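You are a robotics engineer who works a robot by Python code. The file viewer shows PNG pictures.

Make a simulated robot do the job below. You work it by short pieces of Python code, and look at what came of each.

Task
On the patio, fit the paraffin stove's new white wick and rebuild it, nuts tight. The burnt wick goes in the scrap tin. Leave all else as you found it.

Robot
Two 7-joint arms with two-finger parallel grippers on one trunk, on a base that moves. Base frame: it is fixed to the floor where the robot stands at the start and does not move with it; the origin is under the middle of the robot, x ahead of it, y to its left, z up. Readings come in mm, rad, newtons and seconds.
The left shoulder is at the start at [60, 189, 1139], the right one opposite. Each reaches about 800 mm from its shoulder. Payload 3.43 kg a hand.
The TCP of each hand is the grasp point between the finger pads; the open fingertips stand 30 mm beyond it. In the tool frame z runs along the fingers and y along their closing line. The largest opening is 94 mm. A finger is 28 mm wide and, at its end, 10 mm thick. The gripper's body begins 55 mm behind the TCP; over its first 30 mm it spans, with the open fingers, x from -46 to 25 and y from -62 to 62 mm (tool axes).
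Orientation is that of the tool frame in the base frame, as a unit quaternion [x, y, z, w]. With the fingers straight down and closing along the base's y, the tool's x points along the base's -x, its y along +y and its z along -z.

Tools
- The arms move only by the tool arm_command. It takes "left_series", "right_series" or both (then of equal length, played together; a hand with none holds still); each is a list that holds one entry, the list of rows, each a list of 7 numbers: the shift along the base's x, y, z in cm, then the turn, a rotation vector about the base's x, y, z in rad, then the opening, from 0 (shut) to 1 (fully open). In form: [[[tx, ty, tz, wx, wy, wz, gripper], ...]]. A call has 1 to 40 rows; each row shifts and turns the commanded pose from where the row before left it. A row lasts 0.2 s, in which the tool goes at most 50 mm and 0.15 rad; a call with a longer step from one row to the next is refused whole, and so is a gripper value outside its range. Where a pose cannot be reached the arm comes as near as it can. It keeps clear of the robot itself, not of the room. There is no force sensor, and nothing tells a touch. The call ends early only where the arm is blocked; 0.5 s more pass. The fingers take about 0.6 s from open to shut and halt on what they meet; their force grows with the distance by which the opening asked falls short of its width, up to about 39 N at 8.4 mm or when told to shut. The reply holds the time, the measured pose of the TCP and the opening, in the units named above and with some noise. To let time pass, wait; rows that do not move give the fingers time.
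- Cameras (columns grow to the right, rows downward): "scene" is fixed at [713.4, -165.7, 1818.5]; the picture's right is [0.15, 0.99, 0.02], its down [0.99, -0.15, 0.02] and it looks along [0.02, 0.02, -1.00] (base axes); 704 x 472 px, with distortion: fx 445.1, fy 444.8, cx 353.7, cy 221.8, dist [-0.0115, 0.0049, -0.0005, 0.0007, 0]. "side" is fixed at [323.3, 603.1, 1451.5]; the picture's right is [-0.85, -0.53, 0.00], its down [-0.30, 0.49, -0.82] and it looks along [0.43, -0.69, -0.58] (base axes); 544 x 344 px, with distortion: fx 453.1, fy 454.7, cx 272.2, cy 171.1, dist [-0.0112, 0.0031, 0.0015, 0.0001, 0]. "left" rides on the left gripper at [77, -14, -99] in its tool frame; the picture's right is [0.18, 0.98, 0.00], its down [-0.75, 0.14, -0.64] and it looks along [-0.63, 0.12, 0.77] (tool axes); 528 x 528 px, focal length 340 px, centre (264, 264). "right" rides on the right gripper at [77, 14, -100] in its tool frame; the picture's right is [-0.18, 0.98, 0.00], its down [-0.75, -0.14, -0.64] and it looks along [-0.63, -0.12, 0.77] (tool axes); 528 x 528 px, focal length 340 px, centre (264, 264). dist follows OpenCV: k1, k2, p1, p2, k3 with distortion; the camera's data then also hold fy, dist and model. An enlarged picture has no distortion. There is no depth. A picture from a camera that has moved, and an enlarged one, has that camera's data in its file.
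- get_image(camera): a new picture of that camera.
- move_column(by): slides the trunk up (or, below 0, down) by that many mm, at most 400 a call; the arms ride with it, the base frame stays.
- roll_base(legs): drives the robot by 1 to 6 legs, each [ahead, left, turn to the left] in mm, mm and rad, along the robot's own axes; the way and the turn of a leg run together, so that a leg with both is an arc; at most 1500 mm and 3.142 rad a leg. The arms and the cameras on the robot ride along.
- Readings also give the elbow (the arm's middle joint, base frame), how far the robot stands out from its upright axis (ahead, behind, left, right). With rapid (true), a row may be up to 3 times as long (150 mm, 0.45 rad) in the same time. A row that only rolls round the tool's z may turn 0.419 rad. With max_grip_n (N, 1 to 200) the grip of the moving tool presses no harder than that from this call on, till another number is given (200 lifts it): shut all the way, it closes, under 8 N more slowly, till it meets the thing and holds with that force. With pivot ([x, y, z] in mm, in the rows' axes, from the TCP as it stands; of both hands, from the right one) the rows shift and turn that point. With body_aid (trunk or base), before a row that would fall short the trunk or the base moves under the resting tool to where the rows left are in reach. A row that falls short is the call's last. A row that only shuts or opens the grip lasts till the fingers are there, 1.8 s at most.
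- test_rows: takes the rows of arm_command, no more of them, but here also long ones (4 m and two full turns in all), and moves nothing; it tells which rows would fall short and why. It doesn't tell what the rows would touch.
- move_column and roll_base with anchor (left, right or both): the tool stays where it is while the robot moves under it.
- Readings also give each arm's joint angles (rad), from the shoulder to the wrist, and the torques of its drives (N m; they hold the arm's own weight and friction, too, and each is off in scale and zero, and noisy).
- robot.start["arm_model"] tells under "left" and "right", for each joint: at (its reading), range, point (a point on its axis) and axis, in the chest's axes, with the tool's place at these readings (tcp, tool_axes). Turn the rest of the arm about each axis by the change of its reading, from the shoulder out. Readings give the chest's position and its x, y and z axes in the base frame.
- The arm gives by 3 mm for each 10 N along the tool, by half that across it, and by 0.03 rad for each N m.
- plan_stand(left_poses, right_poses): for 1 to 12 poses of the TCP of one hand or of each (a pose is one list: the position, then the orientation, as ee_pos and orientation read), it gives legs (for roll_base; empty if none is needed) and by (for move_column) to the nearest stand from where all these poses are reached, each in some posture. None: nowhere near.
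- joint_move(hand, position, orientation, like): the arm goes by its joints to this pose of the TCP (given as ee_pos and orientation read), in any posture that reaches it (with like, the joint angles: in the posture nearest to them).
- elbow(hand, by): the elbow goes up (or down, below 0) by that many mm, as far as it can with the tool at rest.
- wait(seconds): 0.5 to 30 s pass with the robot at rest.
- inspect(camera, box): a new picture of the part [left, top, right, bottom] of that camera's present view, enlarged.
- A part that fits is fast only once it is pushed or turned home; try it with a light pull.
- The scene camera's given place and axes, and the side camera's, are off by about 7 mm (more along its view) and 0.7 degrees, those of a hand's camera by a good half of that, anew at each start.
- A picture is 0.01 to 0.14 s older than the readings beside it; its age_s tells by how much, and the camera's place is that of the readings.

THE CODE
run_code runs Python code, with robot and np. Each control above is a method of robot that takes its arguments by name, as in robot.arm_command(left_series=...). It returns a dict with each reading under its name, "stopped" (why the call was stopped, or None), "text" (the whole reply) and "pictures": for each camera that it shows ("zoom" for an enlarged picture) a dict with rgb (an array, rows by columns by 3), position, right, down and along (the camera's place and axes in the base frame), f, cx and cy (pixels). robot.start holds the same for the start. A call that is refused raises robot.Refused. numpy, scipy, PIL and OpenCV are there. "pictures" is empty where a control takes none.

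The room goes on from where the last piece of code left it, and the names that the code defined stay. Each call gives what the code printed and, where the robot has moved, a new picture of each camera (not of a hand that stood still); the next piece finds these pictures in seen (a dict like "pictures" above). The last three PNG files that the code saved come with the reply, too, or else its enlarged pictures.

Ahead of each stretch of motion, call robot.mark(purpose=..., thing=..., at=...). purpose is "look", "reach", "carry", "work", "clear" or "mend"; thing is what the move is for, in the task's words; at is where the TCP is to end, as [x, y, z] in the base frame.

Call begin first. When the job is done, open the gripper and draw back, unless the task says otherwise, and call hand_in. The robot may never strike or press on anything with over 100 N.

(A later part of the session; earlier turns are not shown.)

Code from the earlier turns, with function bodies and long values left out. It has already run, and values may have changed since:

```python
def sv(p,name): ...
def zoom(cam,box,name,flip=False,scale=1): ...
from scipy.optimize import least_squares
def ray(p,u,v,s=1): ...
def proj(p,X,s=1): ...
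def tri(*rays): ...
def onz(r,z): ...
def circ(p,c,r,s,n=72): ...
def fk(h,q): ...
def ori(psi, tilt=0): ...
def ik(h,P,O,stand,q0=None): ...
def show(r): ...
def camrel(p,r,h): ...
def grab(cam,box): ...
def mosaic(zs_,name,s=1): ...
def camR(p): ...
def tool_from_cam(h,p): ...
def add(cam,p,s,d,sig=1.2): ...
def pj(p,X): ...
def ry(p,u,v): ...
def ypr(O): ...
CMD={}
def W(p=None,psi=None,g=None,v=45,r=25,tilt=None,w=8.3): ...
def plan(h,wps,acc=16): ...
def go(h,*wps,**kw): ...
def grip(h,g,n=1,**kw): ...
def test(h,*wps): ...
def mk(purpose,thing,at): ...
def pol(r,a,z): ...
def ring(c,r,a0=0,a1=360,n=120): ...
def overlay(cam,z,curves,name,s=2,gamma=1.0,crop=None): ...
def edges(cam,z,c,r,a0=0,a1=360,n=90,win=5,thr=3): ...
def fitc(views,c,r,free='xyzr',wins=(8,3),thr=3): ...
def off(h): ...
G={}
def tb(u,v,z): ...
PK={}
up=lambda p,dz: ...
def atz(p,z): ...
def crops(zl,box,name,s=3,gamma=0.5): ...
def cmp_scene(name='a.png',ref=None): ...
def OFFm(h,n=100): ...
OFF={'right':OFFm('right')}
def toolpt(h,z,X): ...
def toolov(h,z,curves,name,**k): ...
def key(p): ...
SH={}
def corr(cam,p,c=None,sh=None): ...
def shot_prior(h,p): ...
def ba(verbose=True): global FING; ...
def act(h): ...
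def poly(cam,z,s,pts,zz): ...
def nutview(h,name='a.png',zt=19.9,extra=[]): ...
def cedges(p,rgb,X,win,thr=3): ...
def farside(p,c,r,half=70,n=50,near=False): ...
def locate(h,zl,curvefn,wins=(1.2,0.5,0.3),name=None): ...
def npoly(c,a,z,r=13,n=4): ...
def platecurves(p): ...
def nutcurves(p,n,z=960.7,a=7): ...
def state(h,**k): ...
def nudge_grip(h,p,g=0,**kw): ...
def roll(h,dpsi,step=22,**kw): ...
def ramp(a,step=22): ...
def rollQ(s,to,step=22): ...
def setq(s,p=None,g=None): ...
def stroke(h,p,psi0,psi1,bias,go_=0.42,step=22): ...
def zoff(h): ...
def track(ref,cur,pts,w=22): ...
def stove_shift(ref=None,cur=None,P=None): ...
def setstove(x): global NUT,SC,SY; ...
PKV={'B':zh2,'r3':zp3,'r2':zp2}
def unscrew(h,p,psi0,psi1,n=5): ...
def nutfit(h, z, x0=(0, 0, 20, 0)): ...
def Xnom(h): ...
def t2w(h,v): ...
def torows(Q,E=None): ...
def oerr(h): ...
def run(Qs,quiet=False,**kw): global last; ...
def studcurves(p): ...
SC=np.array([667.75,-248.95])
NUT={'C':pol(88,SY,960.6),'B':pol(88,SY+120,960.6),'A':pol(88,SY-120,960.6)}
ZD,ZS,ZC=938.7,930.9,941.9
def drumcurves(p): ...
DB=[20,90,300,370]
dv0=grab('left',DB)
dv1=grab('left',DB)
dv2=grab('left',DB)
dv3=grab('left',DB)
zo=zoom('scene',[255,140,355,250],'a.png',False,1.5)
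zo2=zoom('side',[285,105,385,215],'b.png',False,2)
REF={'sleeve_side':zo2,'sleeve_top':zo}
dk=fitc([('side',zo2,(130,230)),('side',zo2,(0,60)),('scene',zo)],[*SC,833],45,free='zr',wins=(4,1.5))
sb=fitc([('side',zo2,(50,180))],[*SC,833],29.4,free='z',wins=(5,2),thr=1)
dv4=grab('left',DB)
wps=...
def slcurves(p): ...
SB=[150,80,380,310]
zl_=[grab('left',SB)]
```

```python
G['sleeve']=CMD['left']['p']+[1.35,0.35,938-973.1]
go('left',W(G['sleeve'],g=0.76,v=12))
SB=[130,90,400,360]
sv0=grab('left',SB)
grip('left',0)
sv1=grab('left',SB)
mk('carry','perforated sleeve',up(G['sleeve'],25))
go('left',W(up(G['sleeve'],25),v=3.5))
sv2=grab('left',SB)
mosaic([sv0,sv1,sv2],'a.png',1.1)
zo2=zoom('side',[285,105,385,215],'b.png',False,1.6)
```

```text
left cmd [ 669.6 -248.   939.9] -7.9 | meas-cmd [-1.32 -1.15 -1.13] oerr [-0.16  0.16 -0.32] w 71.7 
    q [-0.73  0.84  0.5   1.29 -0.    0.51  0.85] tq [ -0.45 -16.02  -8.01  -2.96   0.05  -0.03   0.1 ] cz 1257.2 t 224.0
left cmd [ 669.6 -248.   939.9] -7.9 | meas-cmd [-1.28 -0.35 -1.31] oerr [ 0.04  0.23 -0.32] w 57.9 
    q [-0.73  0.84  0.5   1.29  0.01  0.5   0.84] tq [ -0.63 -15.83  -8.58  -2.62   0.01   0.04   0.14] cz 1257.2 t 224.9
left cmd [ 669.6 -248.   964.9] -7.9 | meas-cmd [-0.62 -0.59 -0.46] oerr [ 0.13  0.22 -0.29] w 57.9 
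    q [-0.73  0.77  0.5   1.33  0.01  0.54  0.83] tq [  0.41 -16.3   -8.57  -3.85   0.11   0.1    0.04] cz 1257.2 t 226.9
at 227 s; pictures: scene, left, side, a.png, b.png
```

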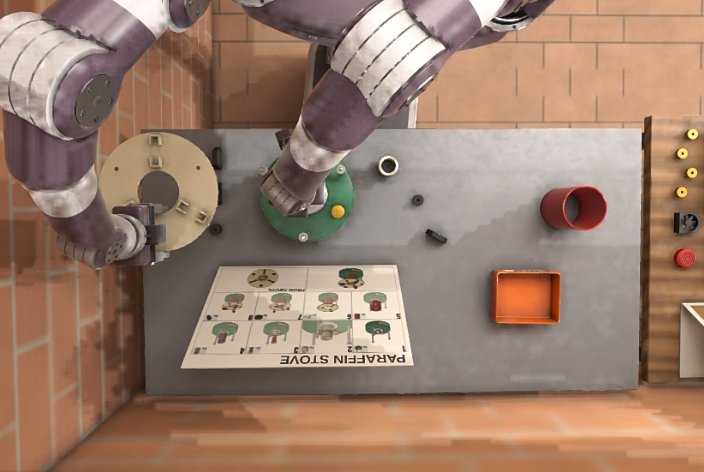

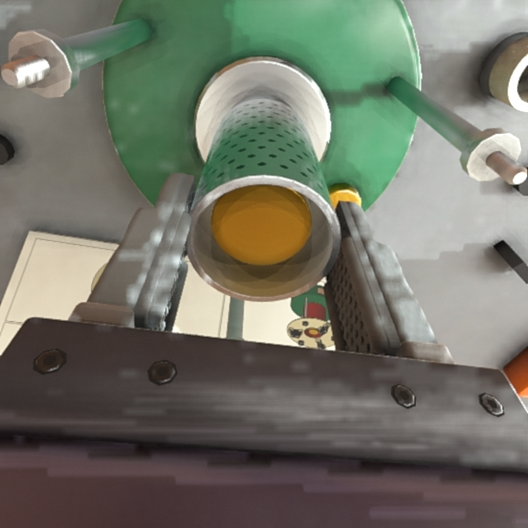

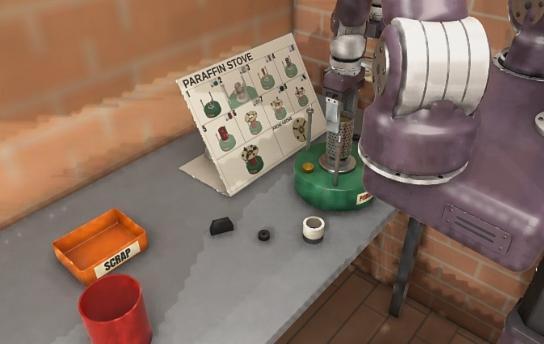

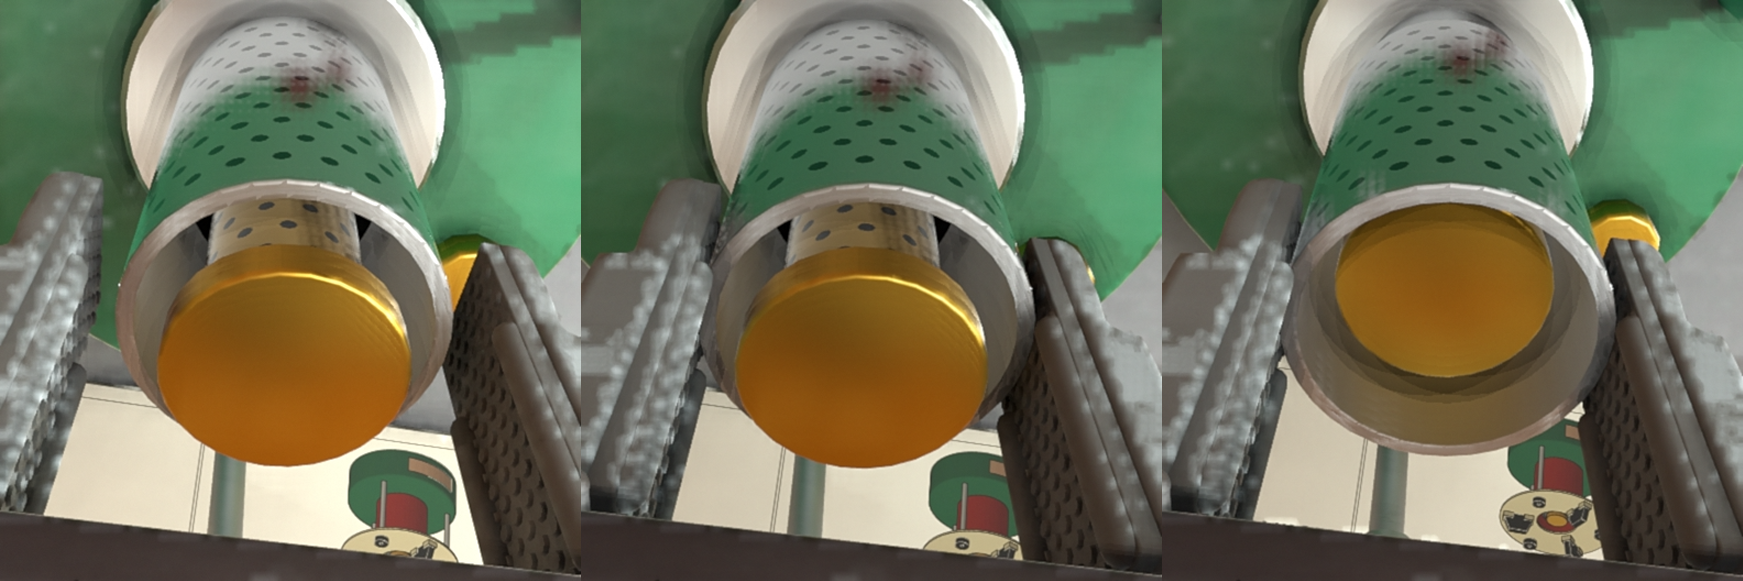

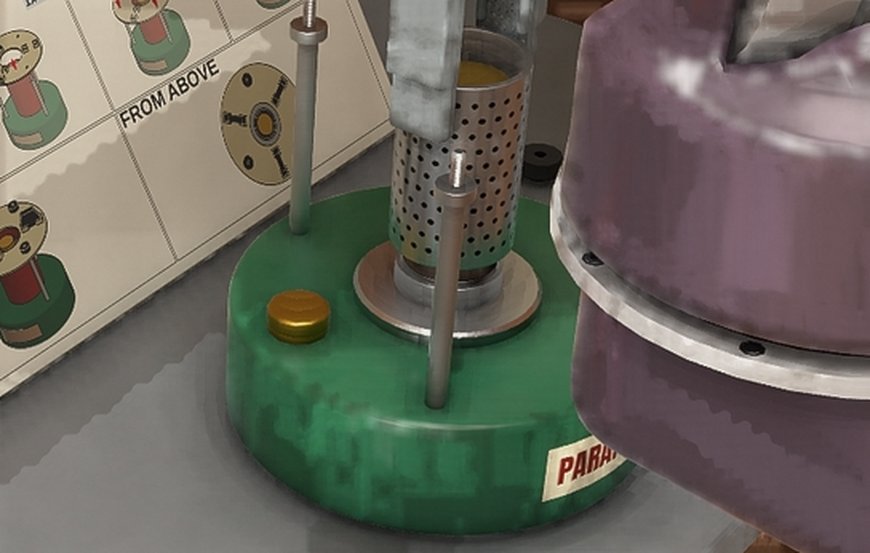

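```python
sb2=fitc([('side',zo2,(50,180))],[*SC,858],29.4,free='z',wins=(5,2),thr=1)
PK['sleeve']=tb(225,880,G['sleeve'][2]-73.3)
wps=[W(up(G['sleeve'],160),v=25,r=20),W(atz(PK['sleeve'],G['sleeve'][2]+145),r=110),W(up(PK['sleeve'],15),r=0),W(PK['sleeve'],v=5)]
print(test('left',*wps))
mk('carry','perforated sleeve',PK['sleeve'])
go('left',*wps)
sv3=grab('left',SB)
mk('clear','perforated sleeve',up(PK['sleeve'],40))
grip('left',0.76)
sv4=grab('left',SB); PKV['sleeve']=sv4
mosaic([sv3,sv4],'a.png',1.0)
zo=grab('scene',[255,140,355,250])
zo2=zoom('side',[300,108,380,185],'b.png',False,2)
REF['spr_side']=zo2; REF['spr_top']=zo
```

```text
circle [ 667.75 -248.95  860.05   29.4 ] n 76 med 0.46
every row is in reach
left cmd [808.18 216.6  866.6 ] -7.9 | meas-cmd [-0.25  0.58 -0.15] oerr [-0.14  0.13 -0.32] w 57.9 
    q [ 0.49  0.93  0.62  1.3  -0.01  0.29 -0.37] tq [ -0.27 -16.53  -7.22  -2.06   0.01  -0.05   0.14] cz 1256.6 t 232.4
left cmd [808.18 216.6  866.6 ] -7.9 | meas-cmd [-0.34  0.36 -0.48] oerr [-0.16  0.16 -0.32] w 72.0 
    q [ 0.49  0.93  0.62  1.3  -0.01  0.29 -0.37] tq [  0.37 -16.09  -6.98  -2.2    0.17   0.02   0.09] cz 1256.6 t 232.9
at 233 s; pictures: scene, left, side, a.png, b.png
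```

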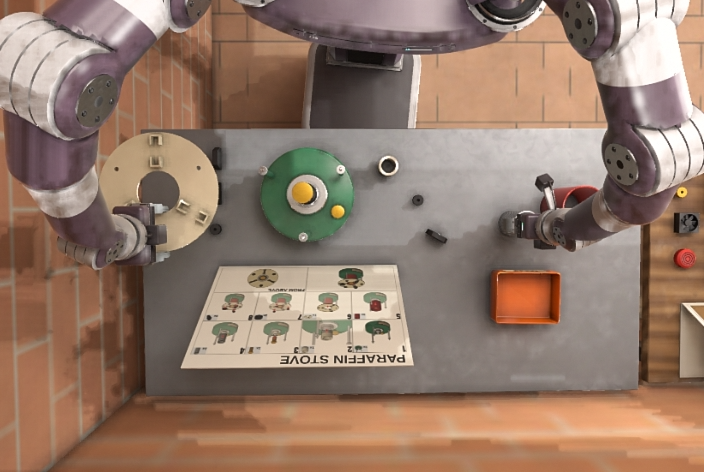

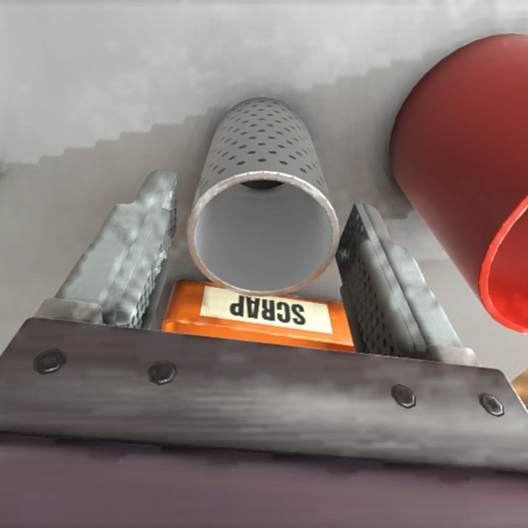

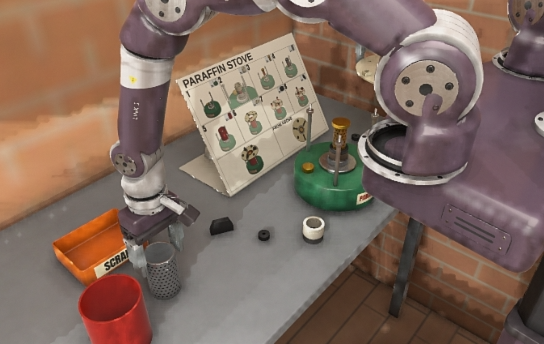

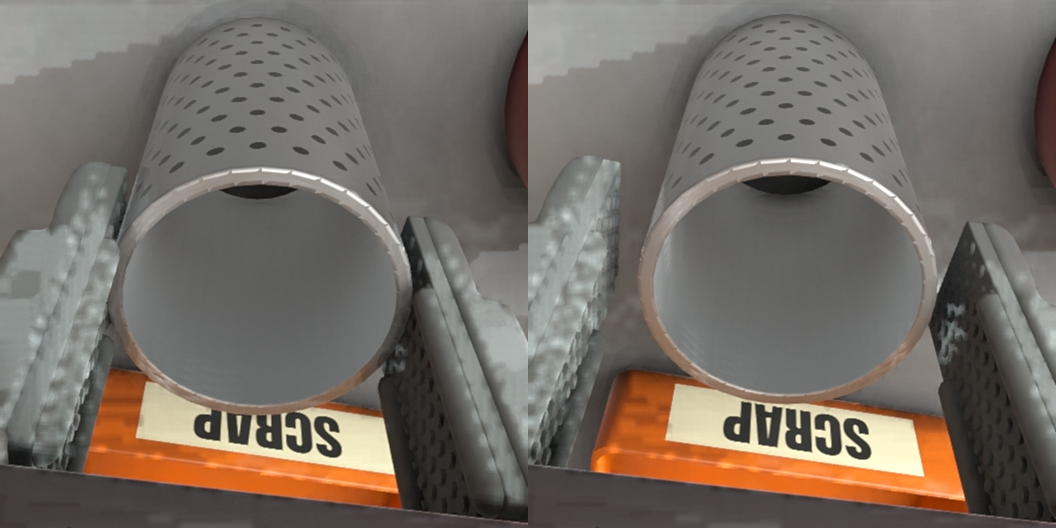

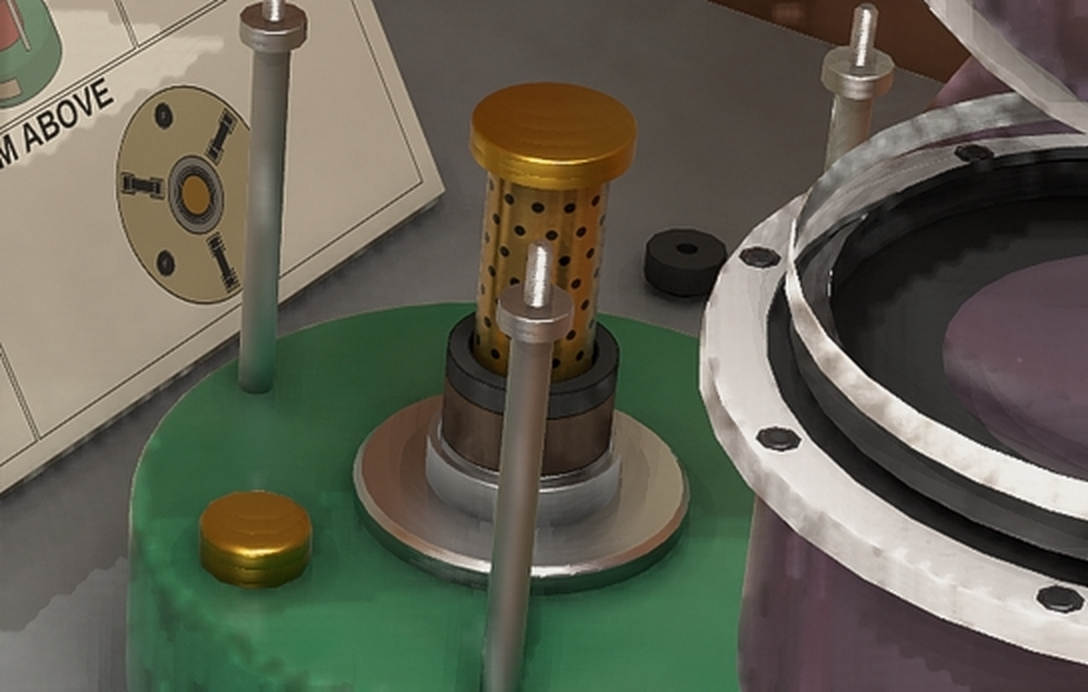

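```python
bw=fitc([('side',zo2,(150,260)),('side',zo2,(-40,40))],[*SC,872],22.5,free='zr',wins=(8,2),thr=1)
cl=fitc([('side',zo2,(60,180))],[*SC,845],25.5,free='zr',wins=(6,2),thr=1)
overlay('side',zo2,[ring(bw[:3],bw[3]),ring(cl[:3],cl[3]),ring([*SC,834],44),ring([*SC,ZC],21),ring([*SC,ZC-8],21)],'b.png',s=3,crop=(500,80,1100,920),gamma=0.7)
OFF['left']=np.array([-1.4,-0.7,-1.5])
G['spr']=np.r_[SC,ZC-14+30]-OFF['left']
wps=[W(up(PK['sleeve'],35),v=20,r=0),W(atz(PK['sleeve'],1012),r=70),W(atz(G['spr'],1012),g=0.6,r=20),W(G['spr'],v=15)]
mk('reach','flame spreader',G['spr'])
go('left',*wps)
def spcurves(p):
    return [farside(p,[*SC,ZC-0.5],21,90,40),farside(p,[*SC,ZC-8],21,50,30,near=True),farside(p,[*SC,832.5],45.1,100,50,near=True)]+[ring(atz(NUT[n],942.6),9,n=20) for n in 'AB']
CB=[165,50,385,270]
cv0=grab('left',CB)
locate('left',[cv0],spcurves,name='c.png')
print(act('left')-np.r_[SC,ZC+16])
```

```text
circle [ 667.75 -248.95  874.28   22.69] n 151 med 0.17
circle [ 667.75 -248.95  846.6    25.46] n 87 med 0.22
left cmd [ 669.15 -248.25  959.4 ] -7.9 | meas-cmd [-0.    0.06 -1.49] oerr [ 0.05  0.25 -0.23] w 56.8 
    q [-0.73  0.78  0.51  1.31  0.01  0.53  0.84] tq [ -0.38 -16.64  -8.15  -3.04   0.16  -0.07   0.08] cz 1257.0 t 237.3
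shot [-1.17 12.44  0.47  1.41 -1.24 -0.84] n 74 med mm 0.06 tcp [ 669.91 -248.63  956.98]
[ 2.16  0.32 -0.92]
at 237 s; pictures: scene, left, side, b.png, c.png
```

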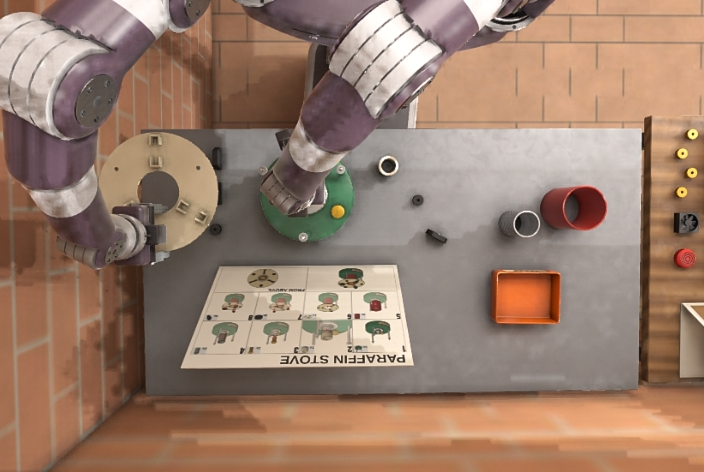

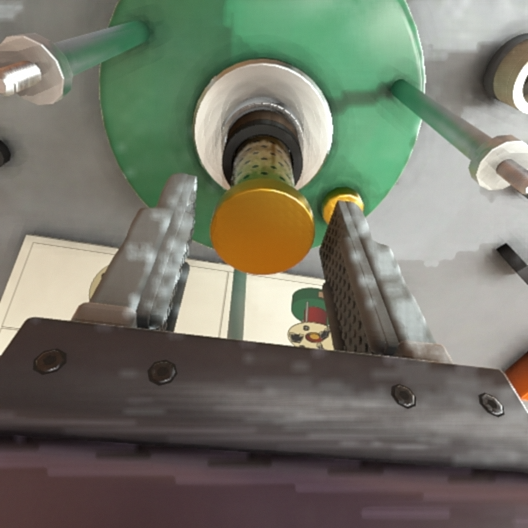

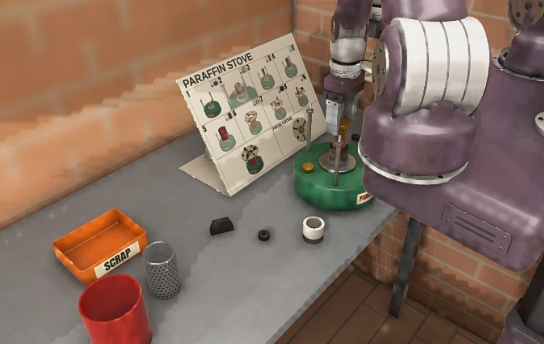

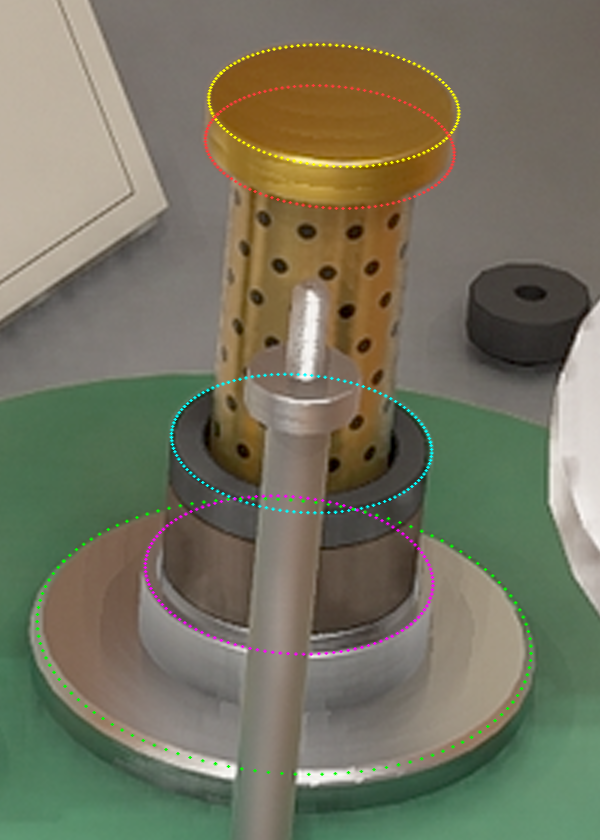

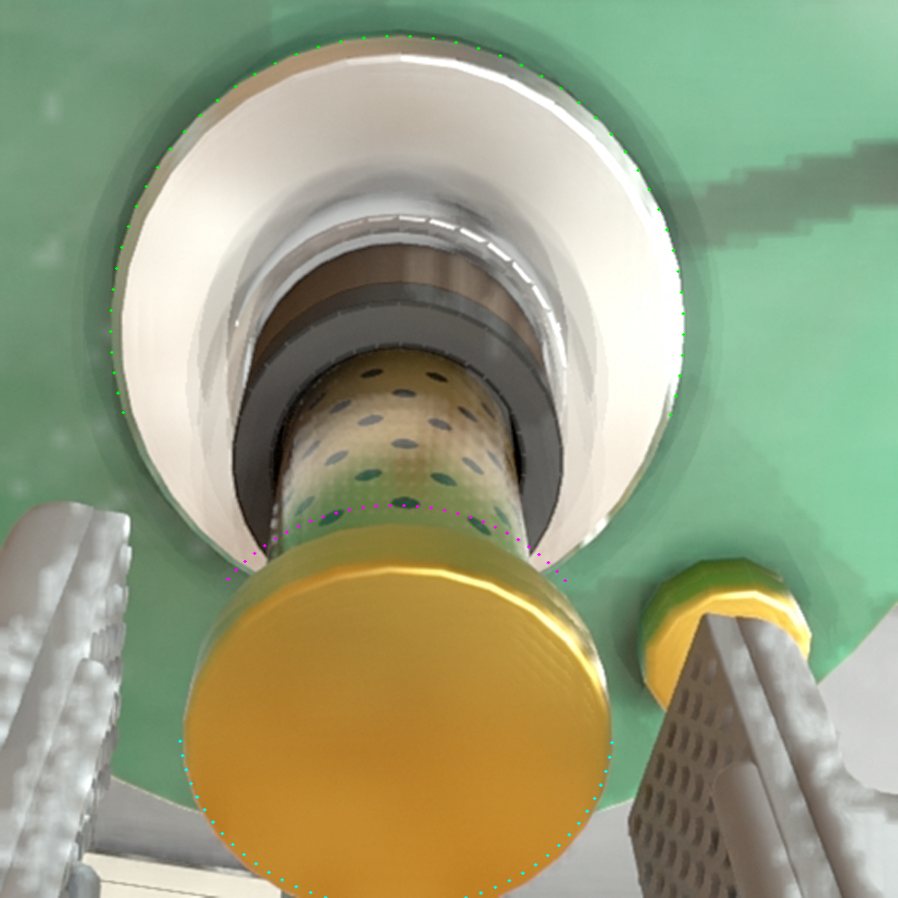

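```python
SH.pop(key(cv0),None)
def spcurves(p):
    return [farside(p,[*SC,ZC-0.5],21,85,40),farside(p,[*SC,ZC-7.5],21,50,30,near=True),farside(p,[*SC,826.3],45,70,40,near=True),farside(p,[*SC,874.3],22.6,100,30,near=True)]
CB=[150,50,390,290]
cv0=grab('left',CB)
locate('left',[cv0],spcurves,name='c.png')
print(act('left')-np.r_[SC,ZC+16])
```

```text
shot [ 0.75 19.38  0.47  2.04 -1.2  -1.93] n 57 med mm 0.12 tcp [ 670.54 -248.59  955.9 ]
[ 2.79  0.36 -2.  ]
at 237 s; pictures: c.png
```

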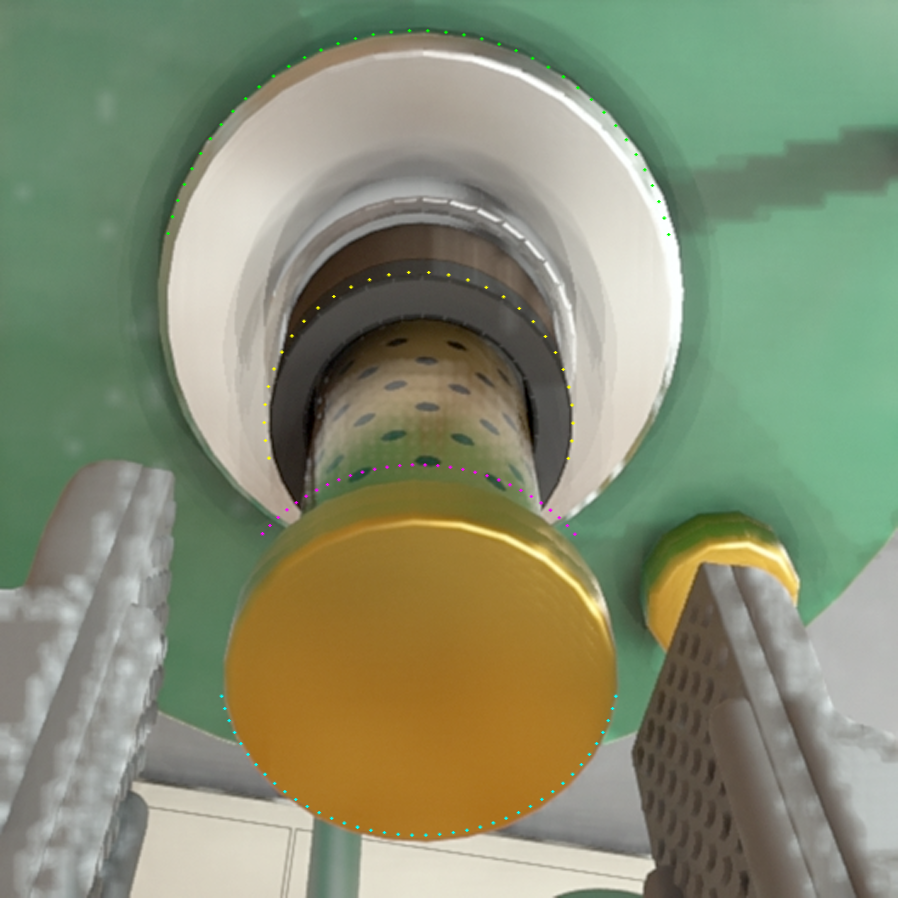

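```python
SH.pop(key(cv0),None)
def toolfit(h,z,spec,x0,wins=(16,6,2.5),zsig=1.5,name=None,thr=3,s=1.6):
    # spec: list of (dz,r,a0,a1) arcs in tool frame (angle 0 = towards camera); x0 = x,y,z of reference plane
    P,O=tool_from_cam(h,z); p=corr(h,z,sh=np.zeros(6)); x=np.array(x0,float)
    cur=lambda x:[P+ring([x[0],x[1],x[2]+dz],r,a0,a1,max(12,int((a1-a0)/4)))@O.T for dz,r,a0,a1 in spec]
    for win in wins:
        x_=x.copy(); E=np.vstack([cedges(p,z['rgb'],X,win,thr) for X in cur(x)])
        f=lambda y:np.r_[np.sum((pj(p,E[:,:3]+O@(y-x_))-E[:,3:5])*E[:,5:7],1),(y[2]-x0[2])/zsig*3]
        r=least_squares(f,x,loss='cauchy',f_scale=1); x=r.x
    print('in tool',x,'n',len(E),'med px',np.median(np.abs(r.fun)).round(2))
    if name: overlay(h,z,cur(x),name,s=s,gamma=0.7)
    return x
c1=toolfit('left',cv0,[(0.5,21,95,265),(7.5,21,-50,50)],[-1,0,16],name='a.png')
c2=toolfit('left',cv0,[(0,22.6,-100,100)],[0,0,957.9-874.3],name='b.png',wins=(6,3),zsig=0.3)
fitc([('scene',REF['spr_top'])],[*SC,941.9],21,free='xyr',wins=(3,1.5))
fitc([('scene',REF['spr_top'],(20,160))],[*SC,832.5],45,free='xy',wins=(3,1.5))
fitc([('scene',REF['sleeve_top'])],[*SC,941.9],21,free='xyr',wins=(3,1.5));
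```

```text
in tool [ 0.19 -0.05 15.14] n 66 med px 0.33
in tool [-0.77  0.08 83.62] n 45 med px 0.47
circle [ 668.03 -248.76  941.9    21.21] n 75 med 0.07
circle [ 668.05 -249.12  832.5    45.  ] n 83 med 0.1
circle [ 668.28 -248.7   941.9    20.89] n 84 med 0.11
at 237 s; pictures: a.png, b.png
```

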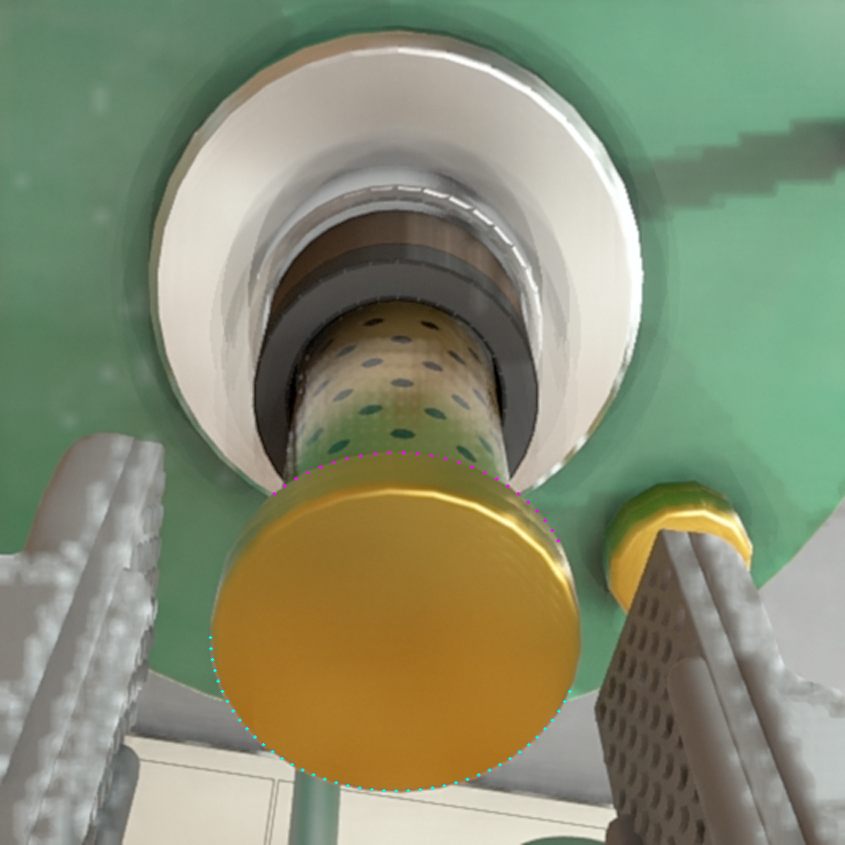

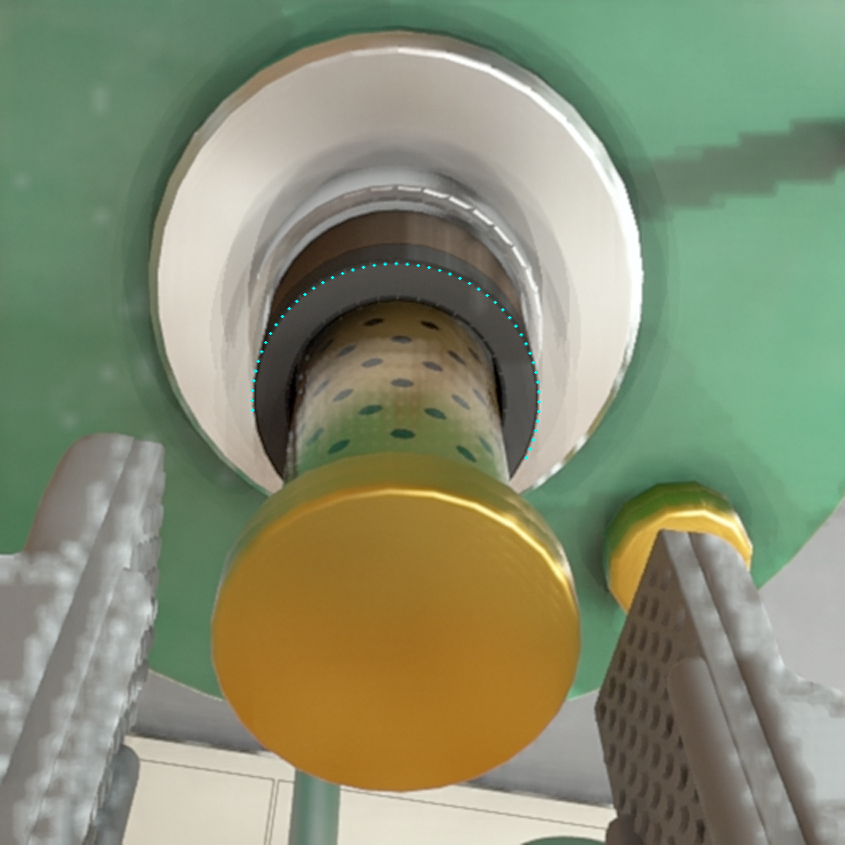

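```python
G['spr']=CMD['left']['p'].copy()
grip('left',0)
cv1=grab('left',CB)
mk('carry','flame spreader',up(G['spr'],30))
go('left',W(up(G['spr'],30),v=3.5))
cv2_=grab('left',CB)
mosaic([cv1,cv2_],'a.png',1.2)
zo2=zoom('side',[300,108,380,185],'b.png',False,2)
```

```text
left cmd [ 669.15 -248.25  959.4 ] -7.9 | meas-cmd [-0.2   0.14 -1.11] oerr [ 0.01  0.14 -0.21] w 40.0 
    q [-0.73  0.78  0.51  1.31  0.    0.53  0.84] tq [ -0.45 -15.74  -7.72  -2.69   0.04  -0.05   0.16] cz 1257.0 t 238.3
left cmd [ 669.15 -248.25  989.4 ] -7.9 | meas-cmd [ 0.33  0.21 -0.64] oerr [-0.03  0.04 -0.26] w 40.0 
    q [-0.73  0.71  0.5   1.35  0.    0.58  0.84] tq [  0.4  -15.45  -9.16  -3.37   0.15   0.13   0.08] cz 1257.0 t 240.4
at 240 s; pictures: scene, left, side, a.png, b.png
```

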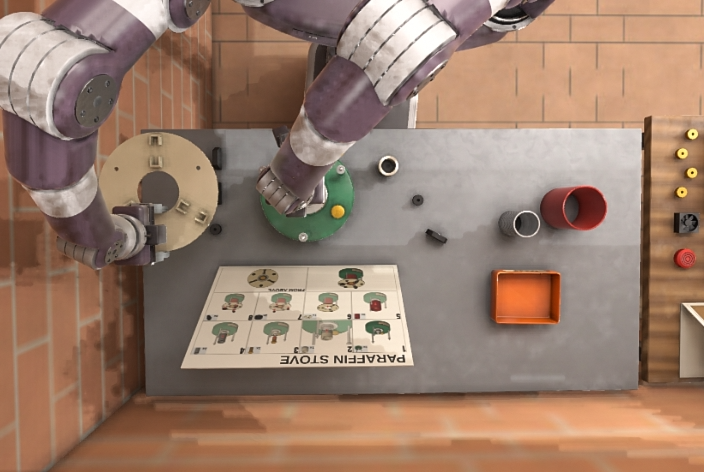

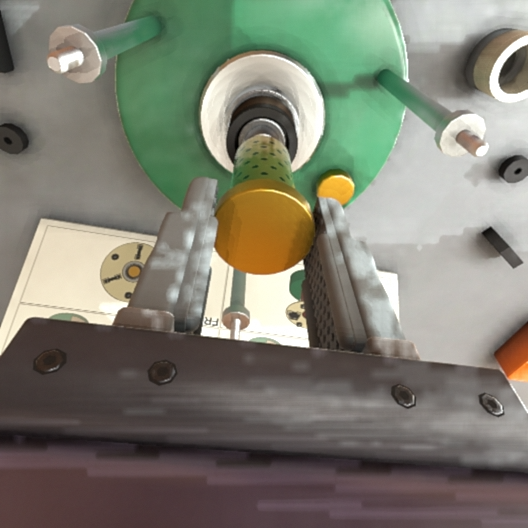

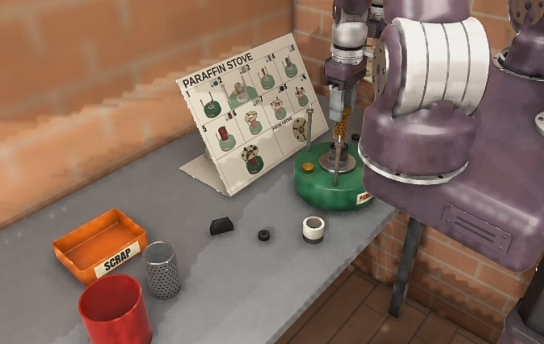

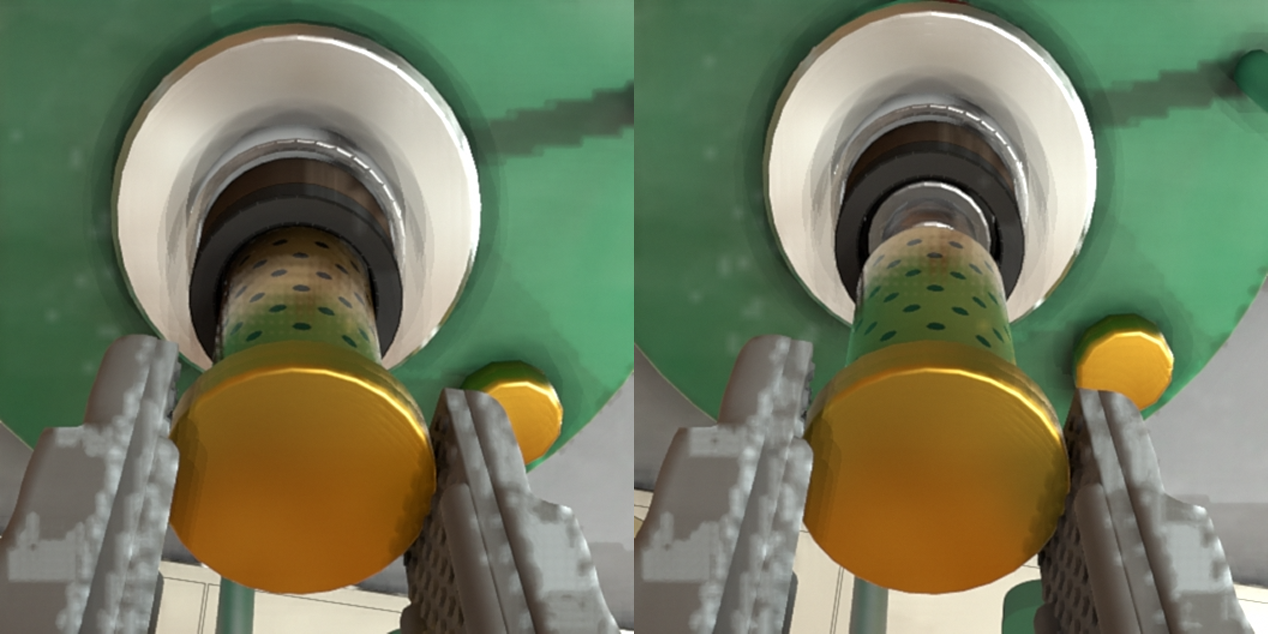

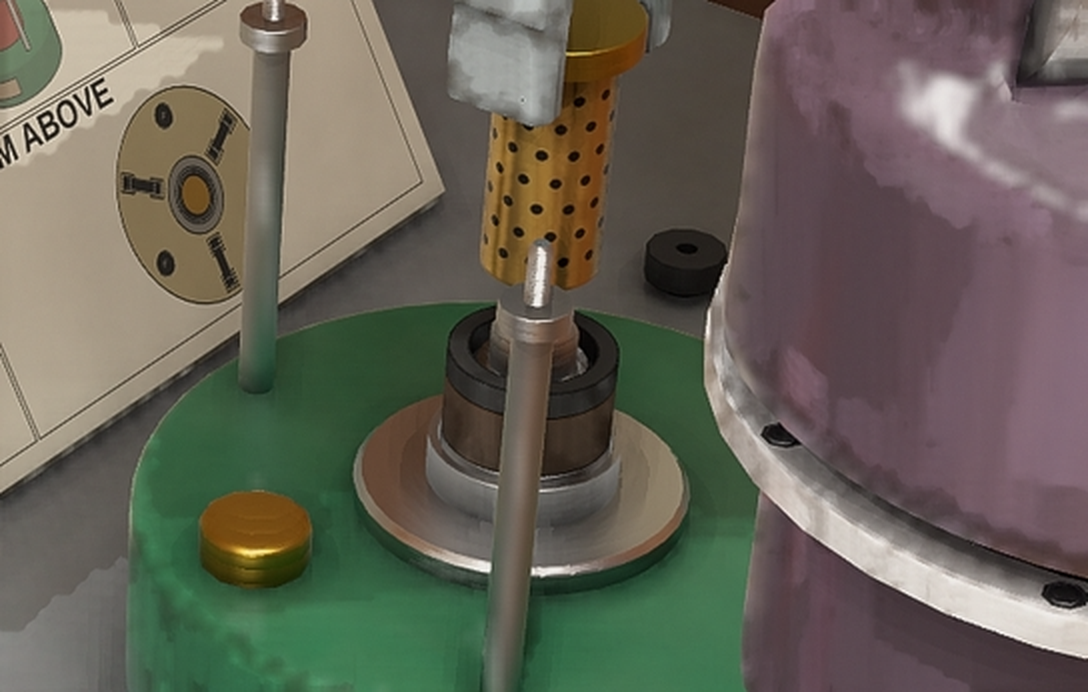

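```python
sp=fitc([('side',zo2,(35,95)),('side',zo2,(135,185))],[*SC,900],15.6,free='z',wins=(5,2),thr=2)
overlay('side',zo2,[ring(sp[:3],sp[3]),ring([*SC,ZC+30.5-8],21),ring([*SC,870],15.6)],'b.png',s=4,crop=(800,0,1400,900),gamma=0.7);
```

```text
circle [ 667.75 -248.95  901.43   15.6 ] n 169 med 0.46
at 240 s; pictures: b.png
```

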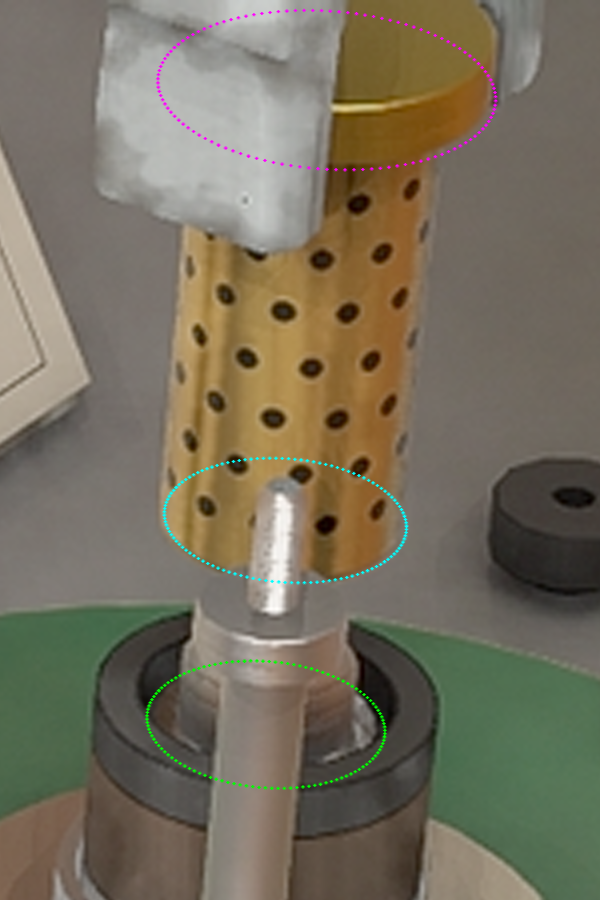

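```python
PK['spr']=tb(240,785,G['spr'][2]-112.2)
wps=[W(up(G['spr'],55),v=25,r=12),W(atz(PK['spr'],G['spr'][2]+45),r=90),W(up(PK['spr'],15),r=0),W(PK['spr'],v=5)]
print(test('left',*wps))
mk('carry','flame spreader',PK['spr'])
go('left',*wps)
cv3=grab('left',CB)
zo=zoom('scene',[280,165,335,220],'a.png',False,1.5)
zo2=zoom('side',[310,125,370,180],'b.png',False,2)
REF['wick_side']=zo2; REF['wick_top']=zo
c1=toolfit('left',cv3,[(0.5,21,95,265),(7.5,21,-50,50)],[0,0,15])
```

```text
every row is in reach
left cmd [808.65 120.43 847.2 ] -7.9 | meas-cmd [-0.68 -0.81 -1.34] oerr [ 0.02  0.12 -0.21] w 40.0 
    q [ 0.25  0.96  0.66  1.28 -0.    0.24 -0.13] tq [ -0.3  -15.23  -6.77  -1.4    0.2   -0.03   0.06] cz 1256.3 t 245.0
in tool [-0.22  0.07 15.48] n 60 med px 0.23
at 245 s; pictures: scene, left, side, a.png, b.png
```

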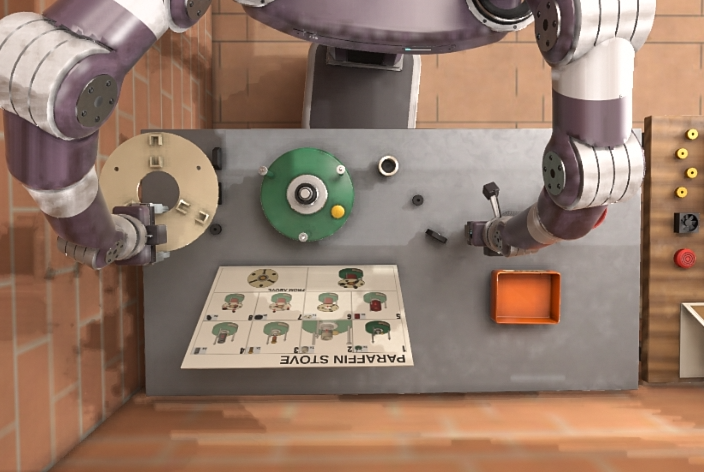

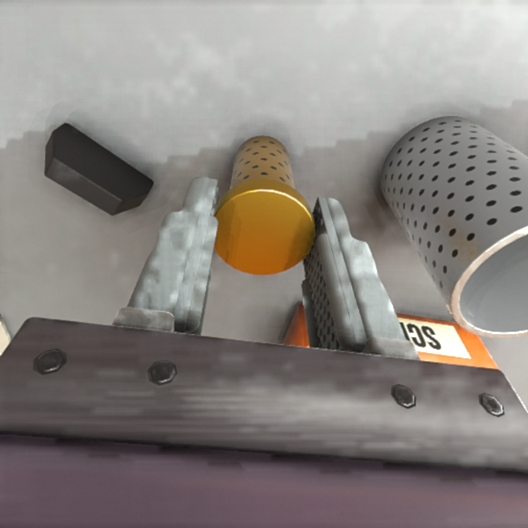

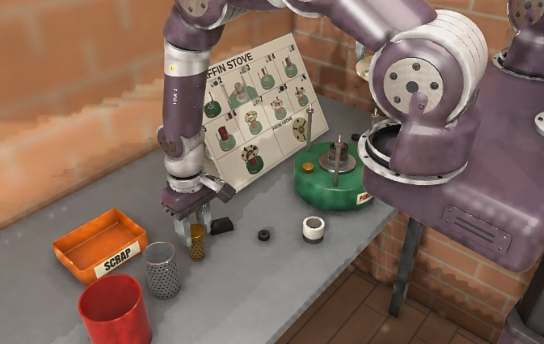

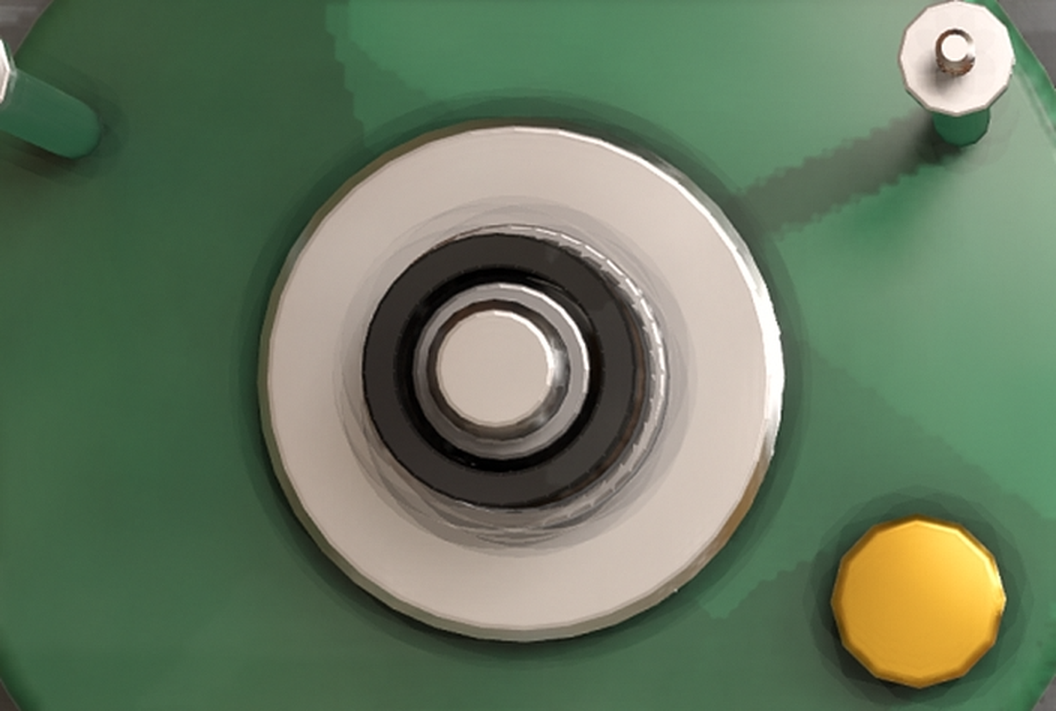

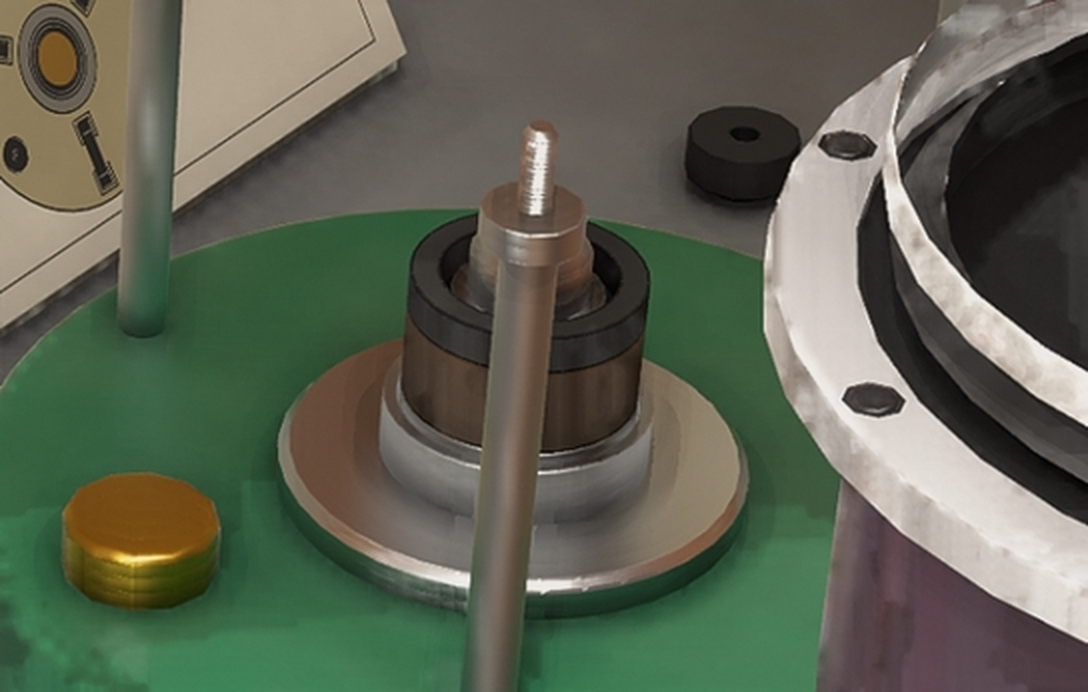

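```python
mk('clear','flame spreader',up(PK['spr'],40))
grip('left',0.6)
cv4=grab('left',CB); PKV['spr']=cv4
c1=toolfit('left',cv4,[(0.5,21,95,265),(7.5,21,-50,50)],[0,0,15])
OFF['left']=np.array([-1.2,-0.5,-1.3])
G['wick']=np.r_[SC,884]-OFF['left']
wps=[W(up(PK['spr'],30),v=20,r=0),W(atz(PK['spr'],1010),r=80),W(atz(G['wick'],1010),g=0.63,r=25),W(up(G['wick'],40),v=30,r=0),W(G['wick'],v=12)]
print(test('left',*wps))
mk('reach','burnt wick',G['wick'])
go('left',*wps)
WB=[150,90,390,330]
wv0=grab('left',WB)
c1=toolfit('left',wv0,[(0,22.6,100,260),(0,16.6,-70,70)],[0,0,9.7],name='a.png',wins=(8,4,2))
zo2=zoom('side',[285,85,385,195],'b.png',False,1.6)
```

```text
left cmd [808.65 120.43 847.2 ] -7.9 | meas-cmd [-0.82 -0.5  -1.52] oerr [-0.07  0.15 -0.2 ] w 55.8 
    q [ 0.25  0.96  0.66  1.28 -0.    0.24 -0.13] tq [ -0.1  -15.57  -6.73  -1.72   0.12   0.01   0.03] cz 1256.3 t 245.6
in tool [-0.48 -0.58 15.2 ] n 66 med px 0.28
every row is in reach
left cmd [ 668.95 -248.45  885.3 ] -7.9 | meas-cmd [-0.89 -0.67 -1.74] oerr [-0.08 -0.   -0.08] w 58.1 
    q [-0.73  0.99  0.53  1.17 -0.    0.45  0.85] tq [ -0.14 -17.2   -7.69  -2.25   0.22  -0.05   0.07] cz 1256.4 t 250.9
in tool [0.2  0.56 8.89] n 71 med px 0.26
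at 251 s; pictures: scene, left, side, a.png, b.png
```

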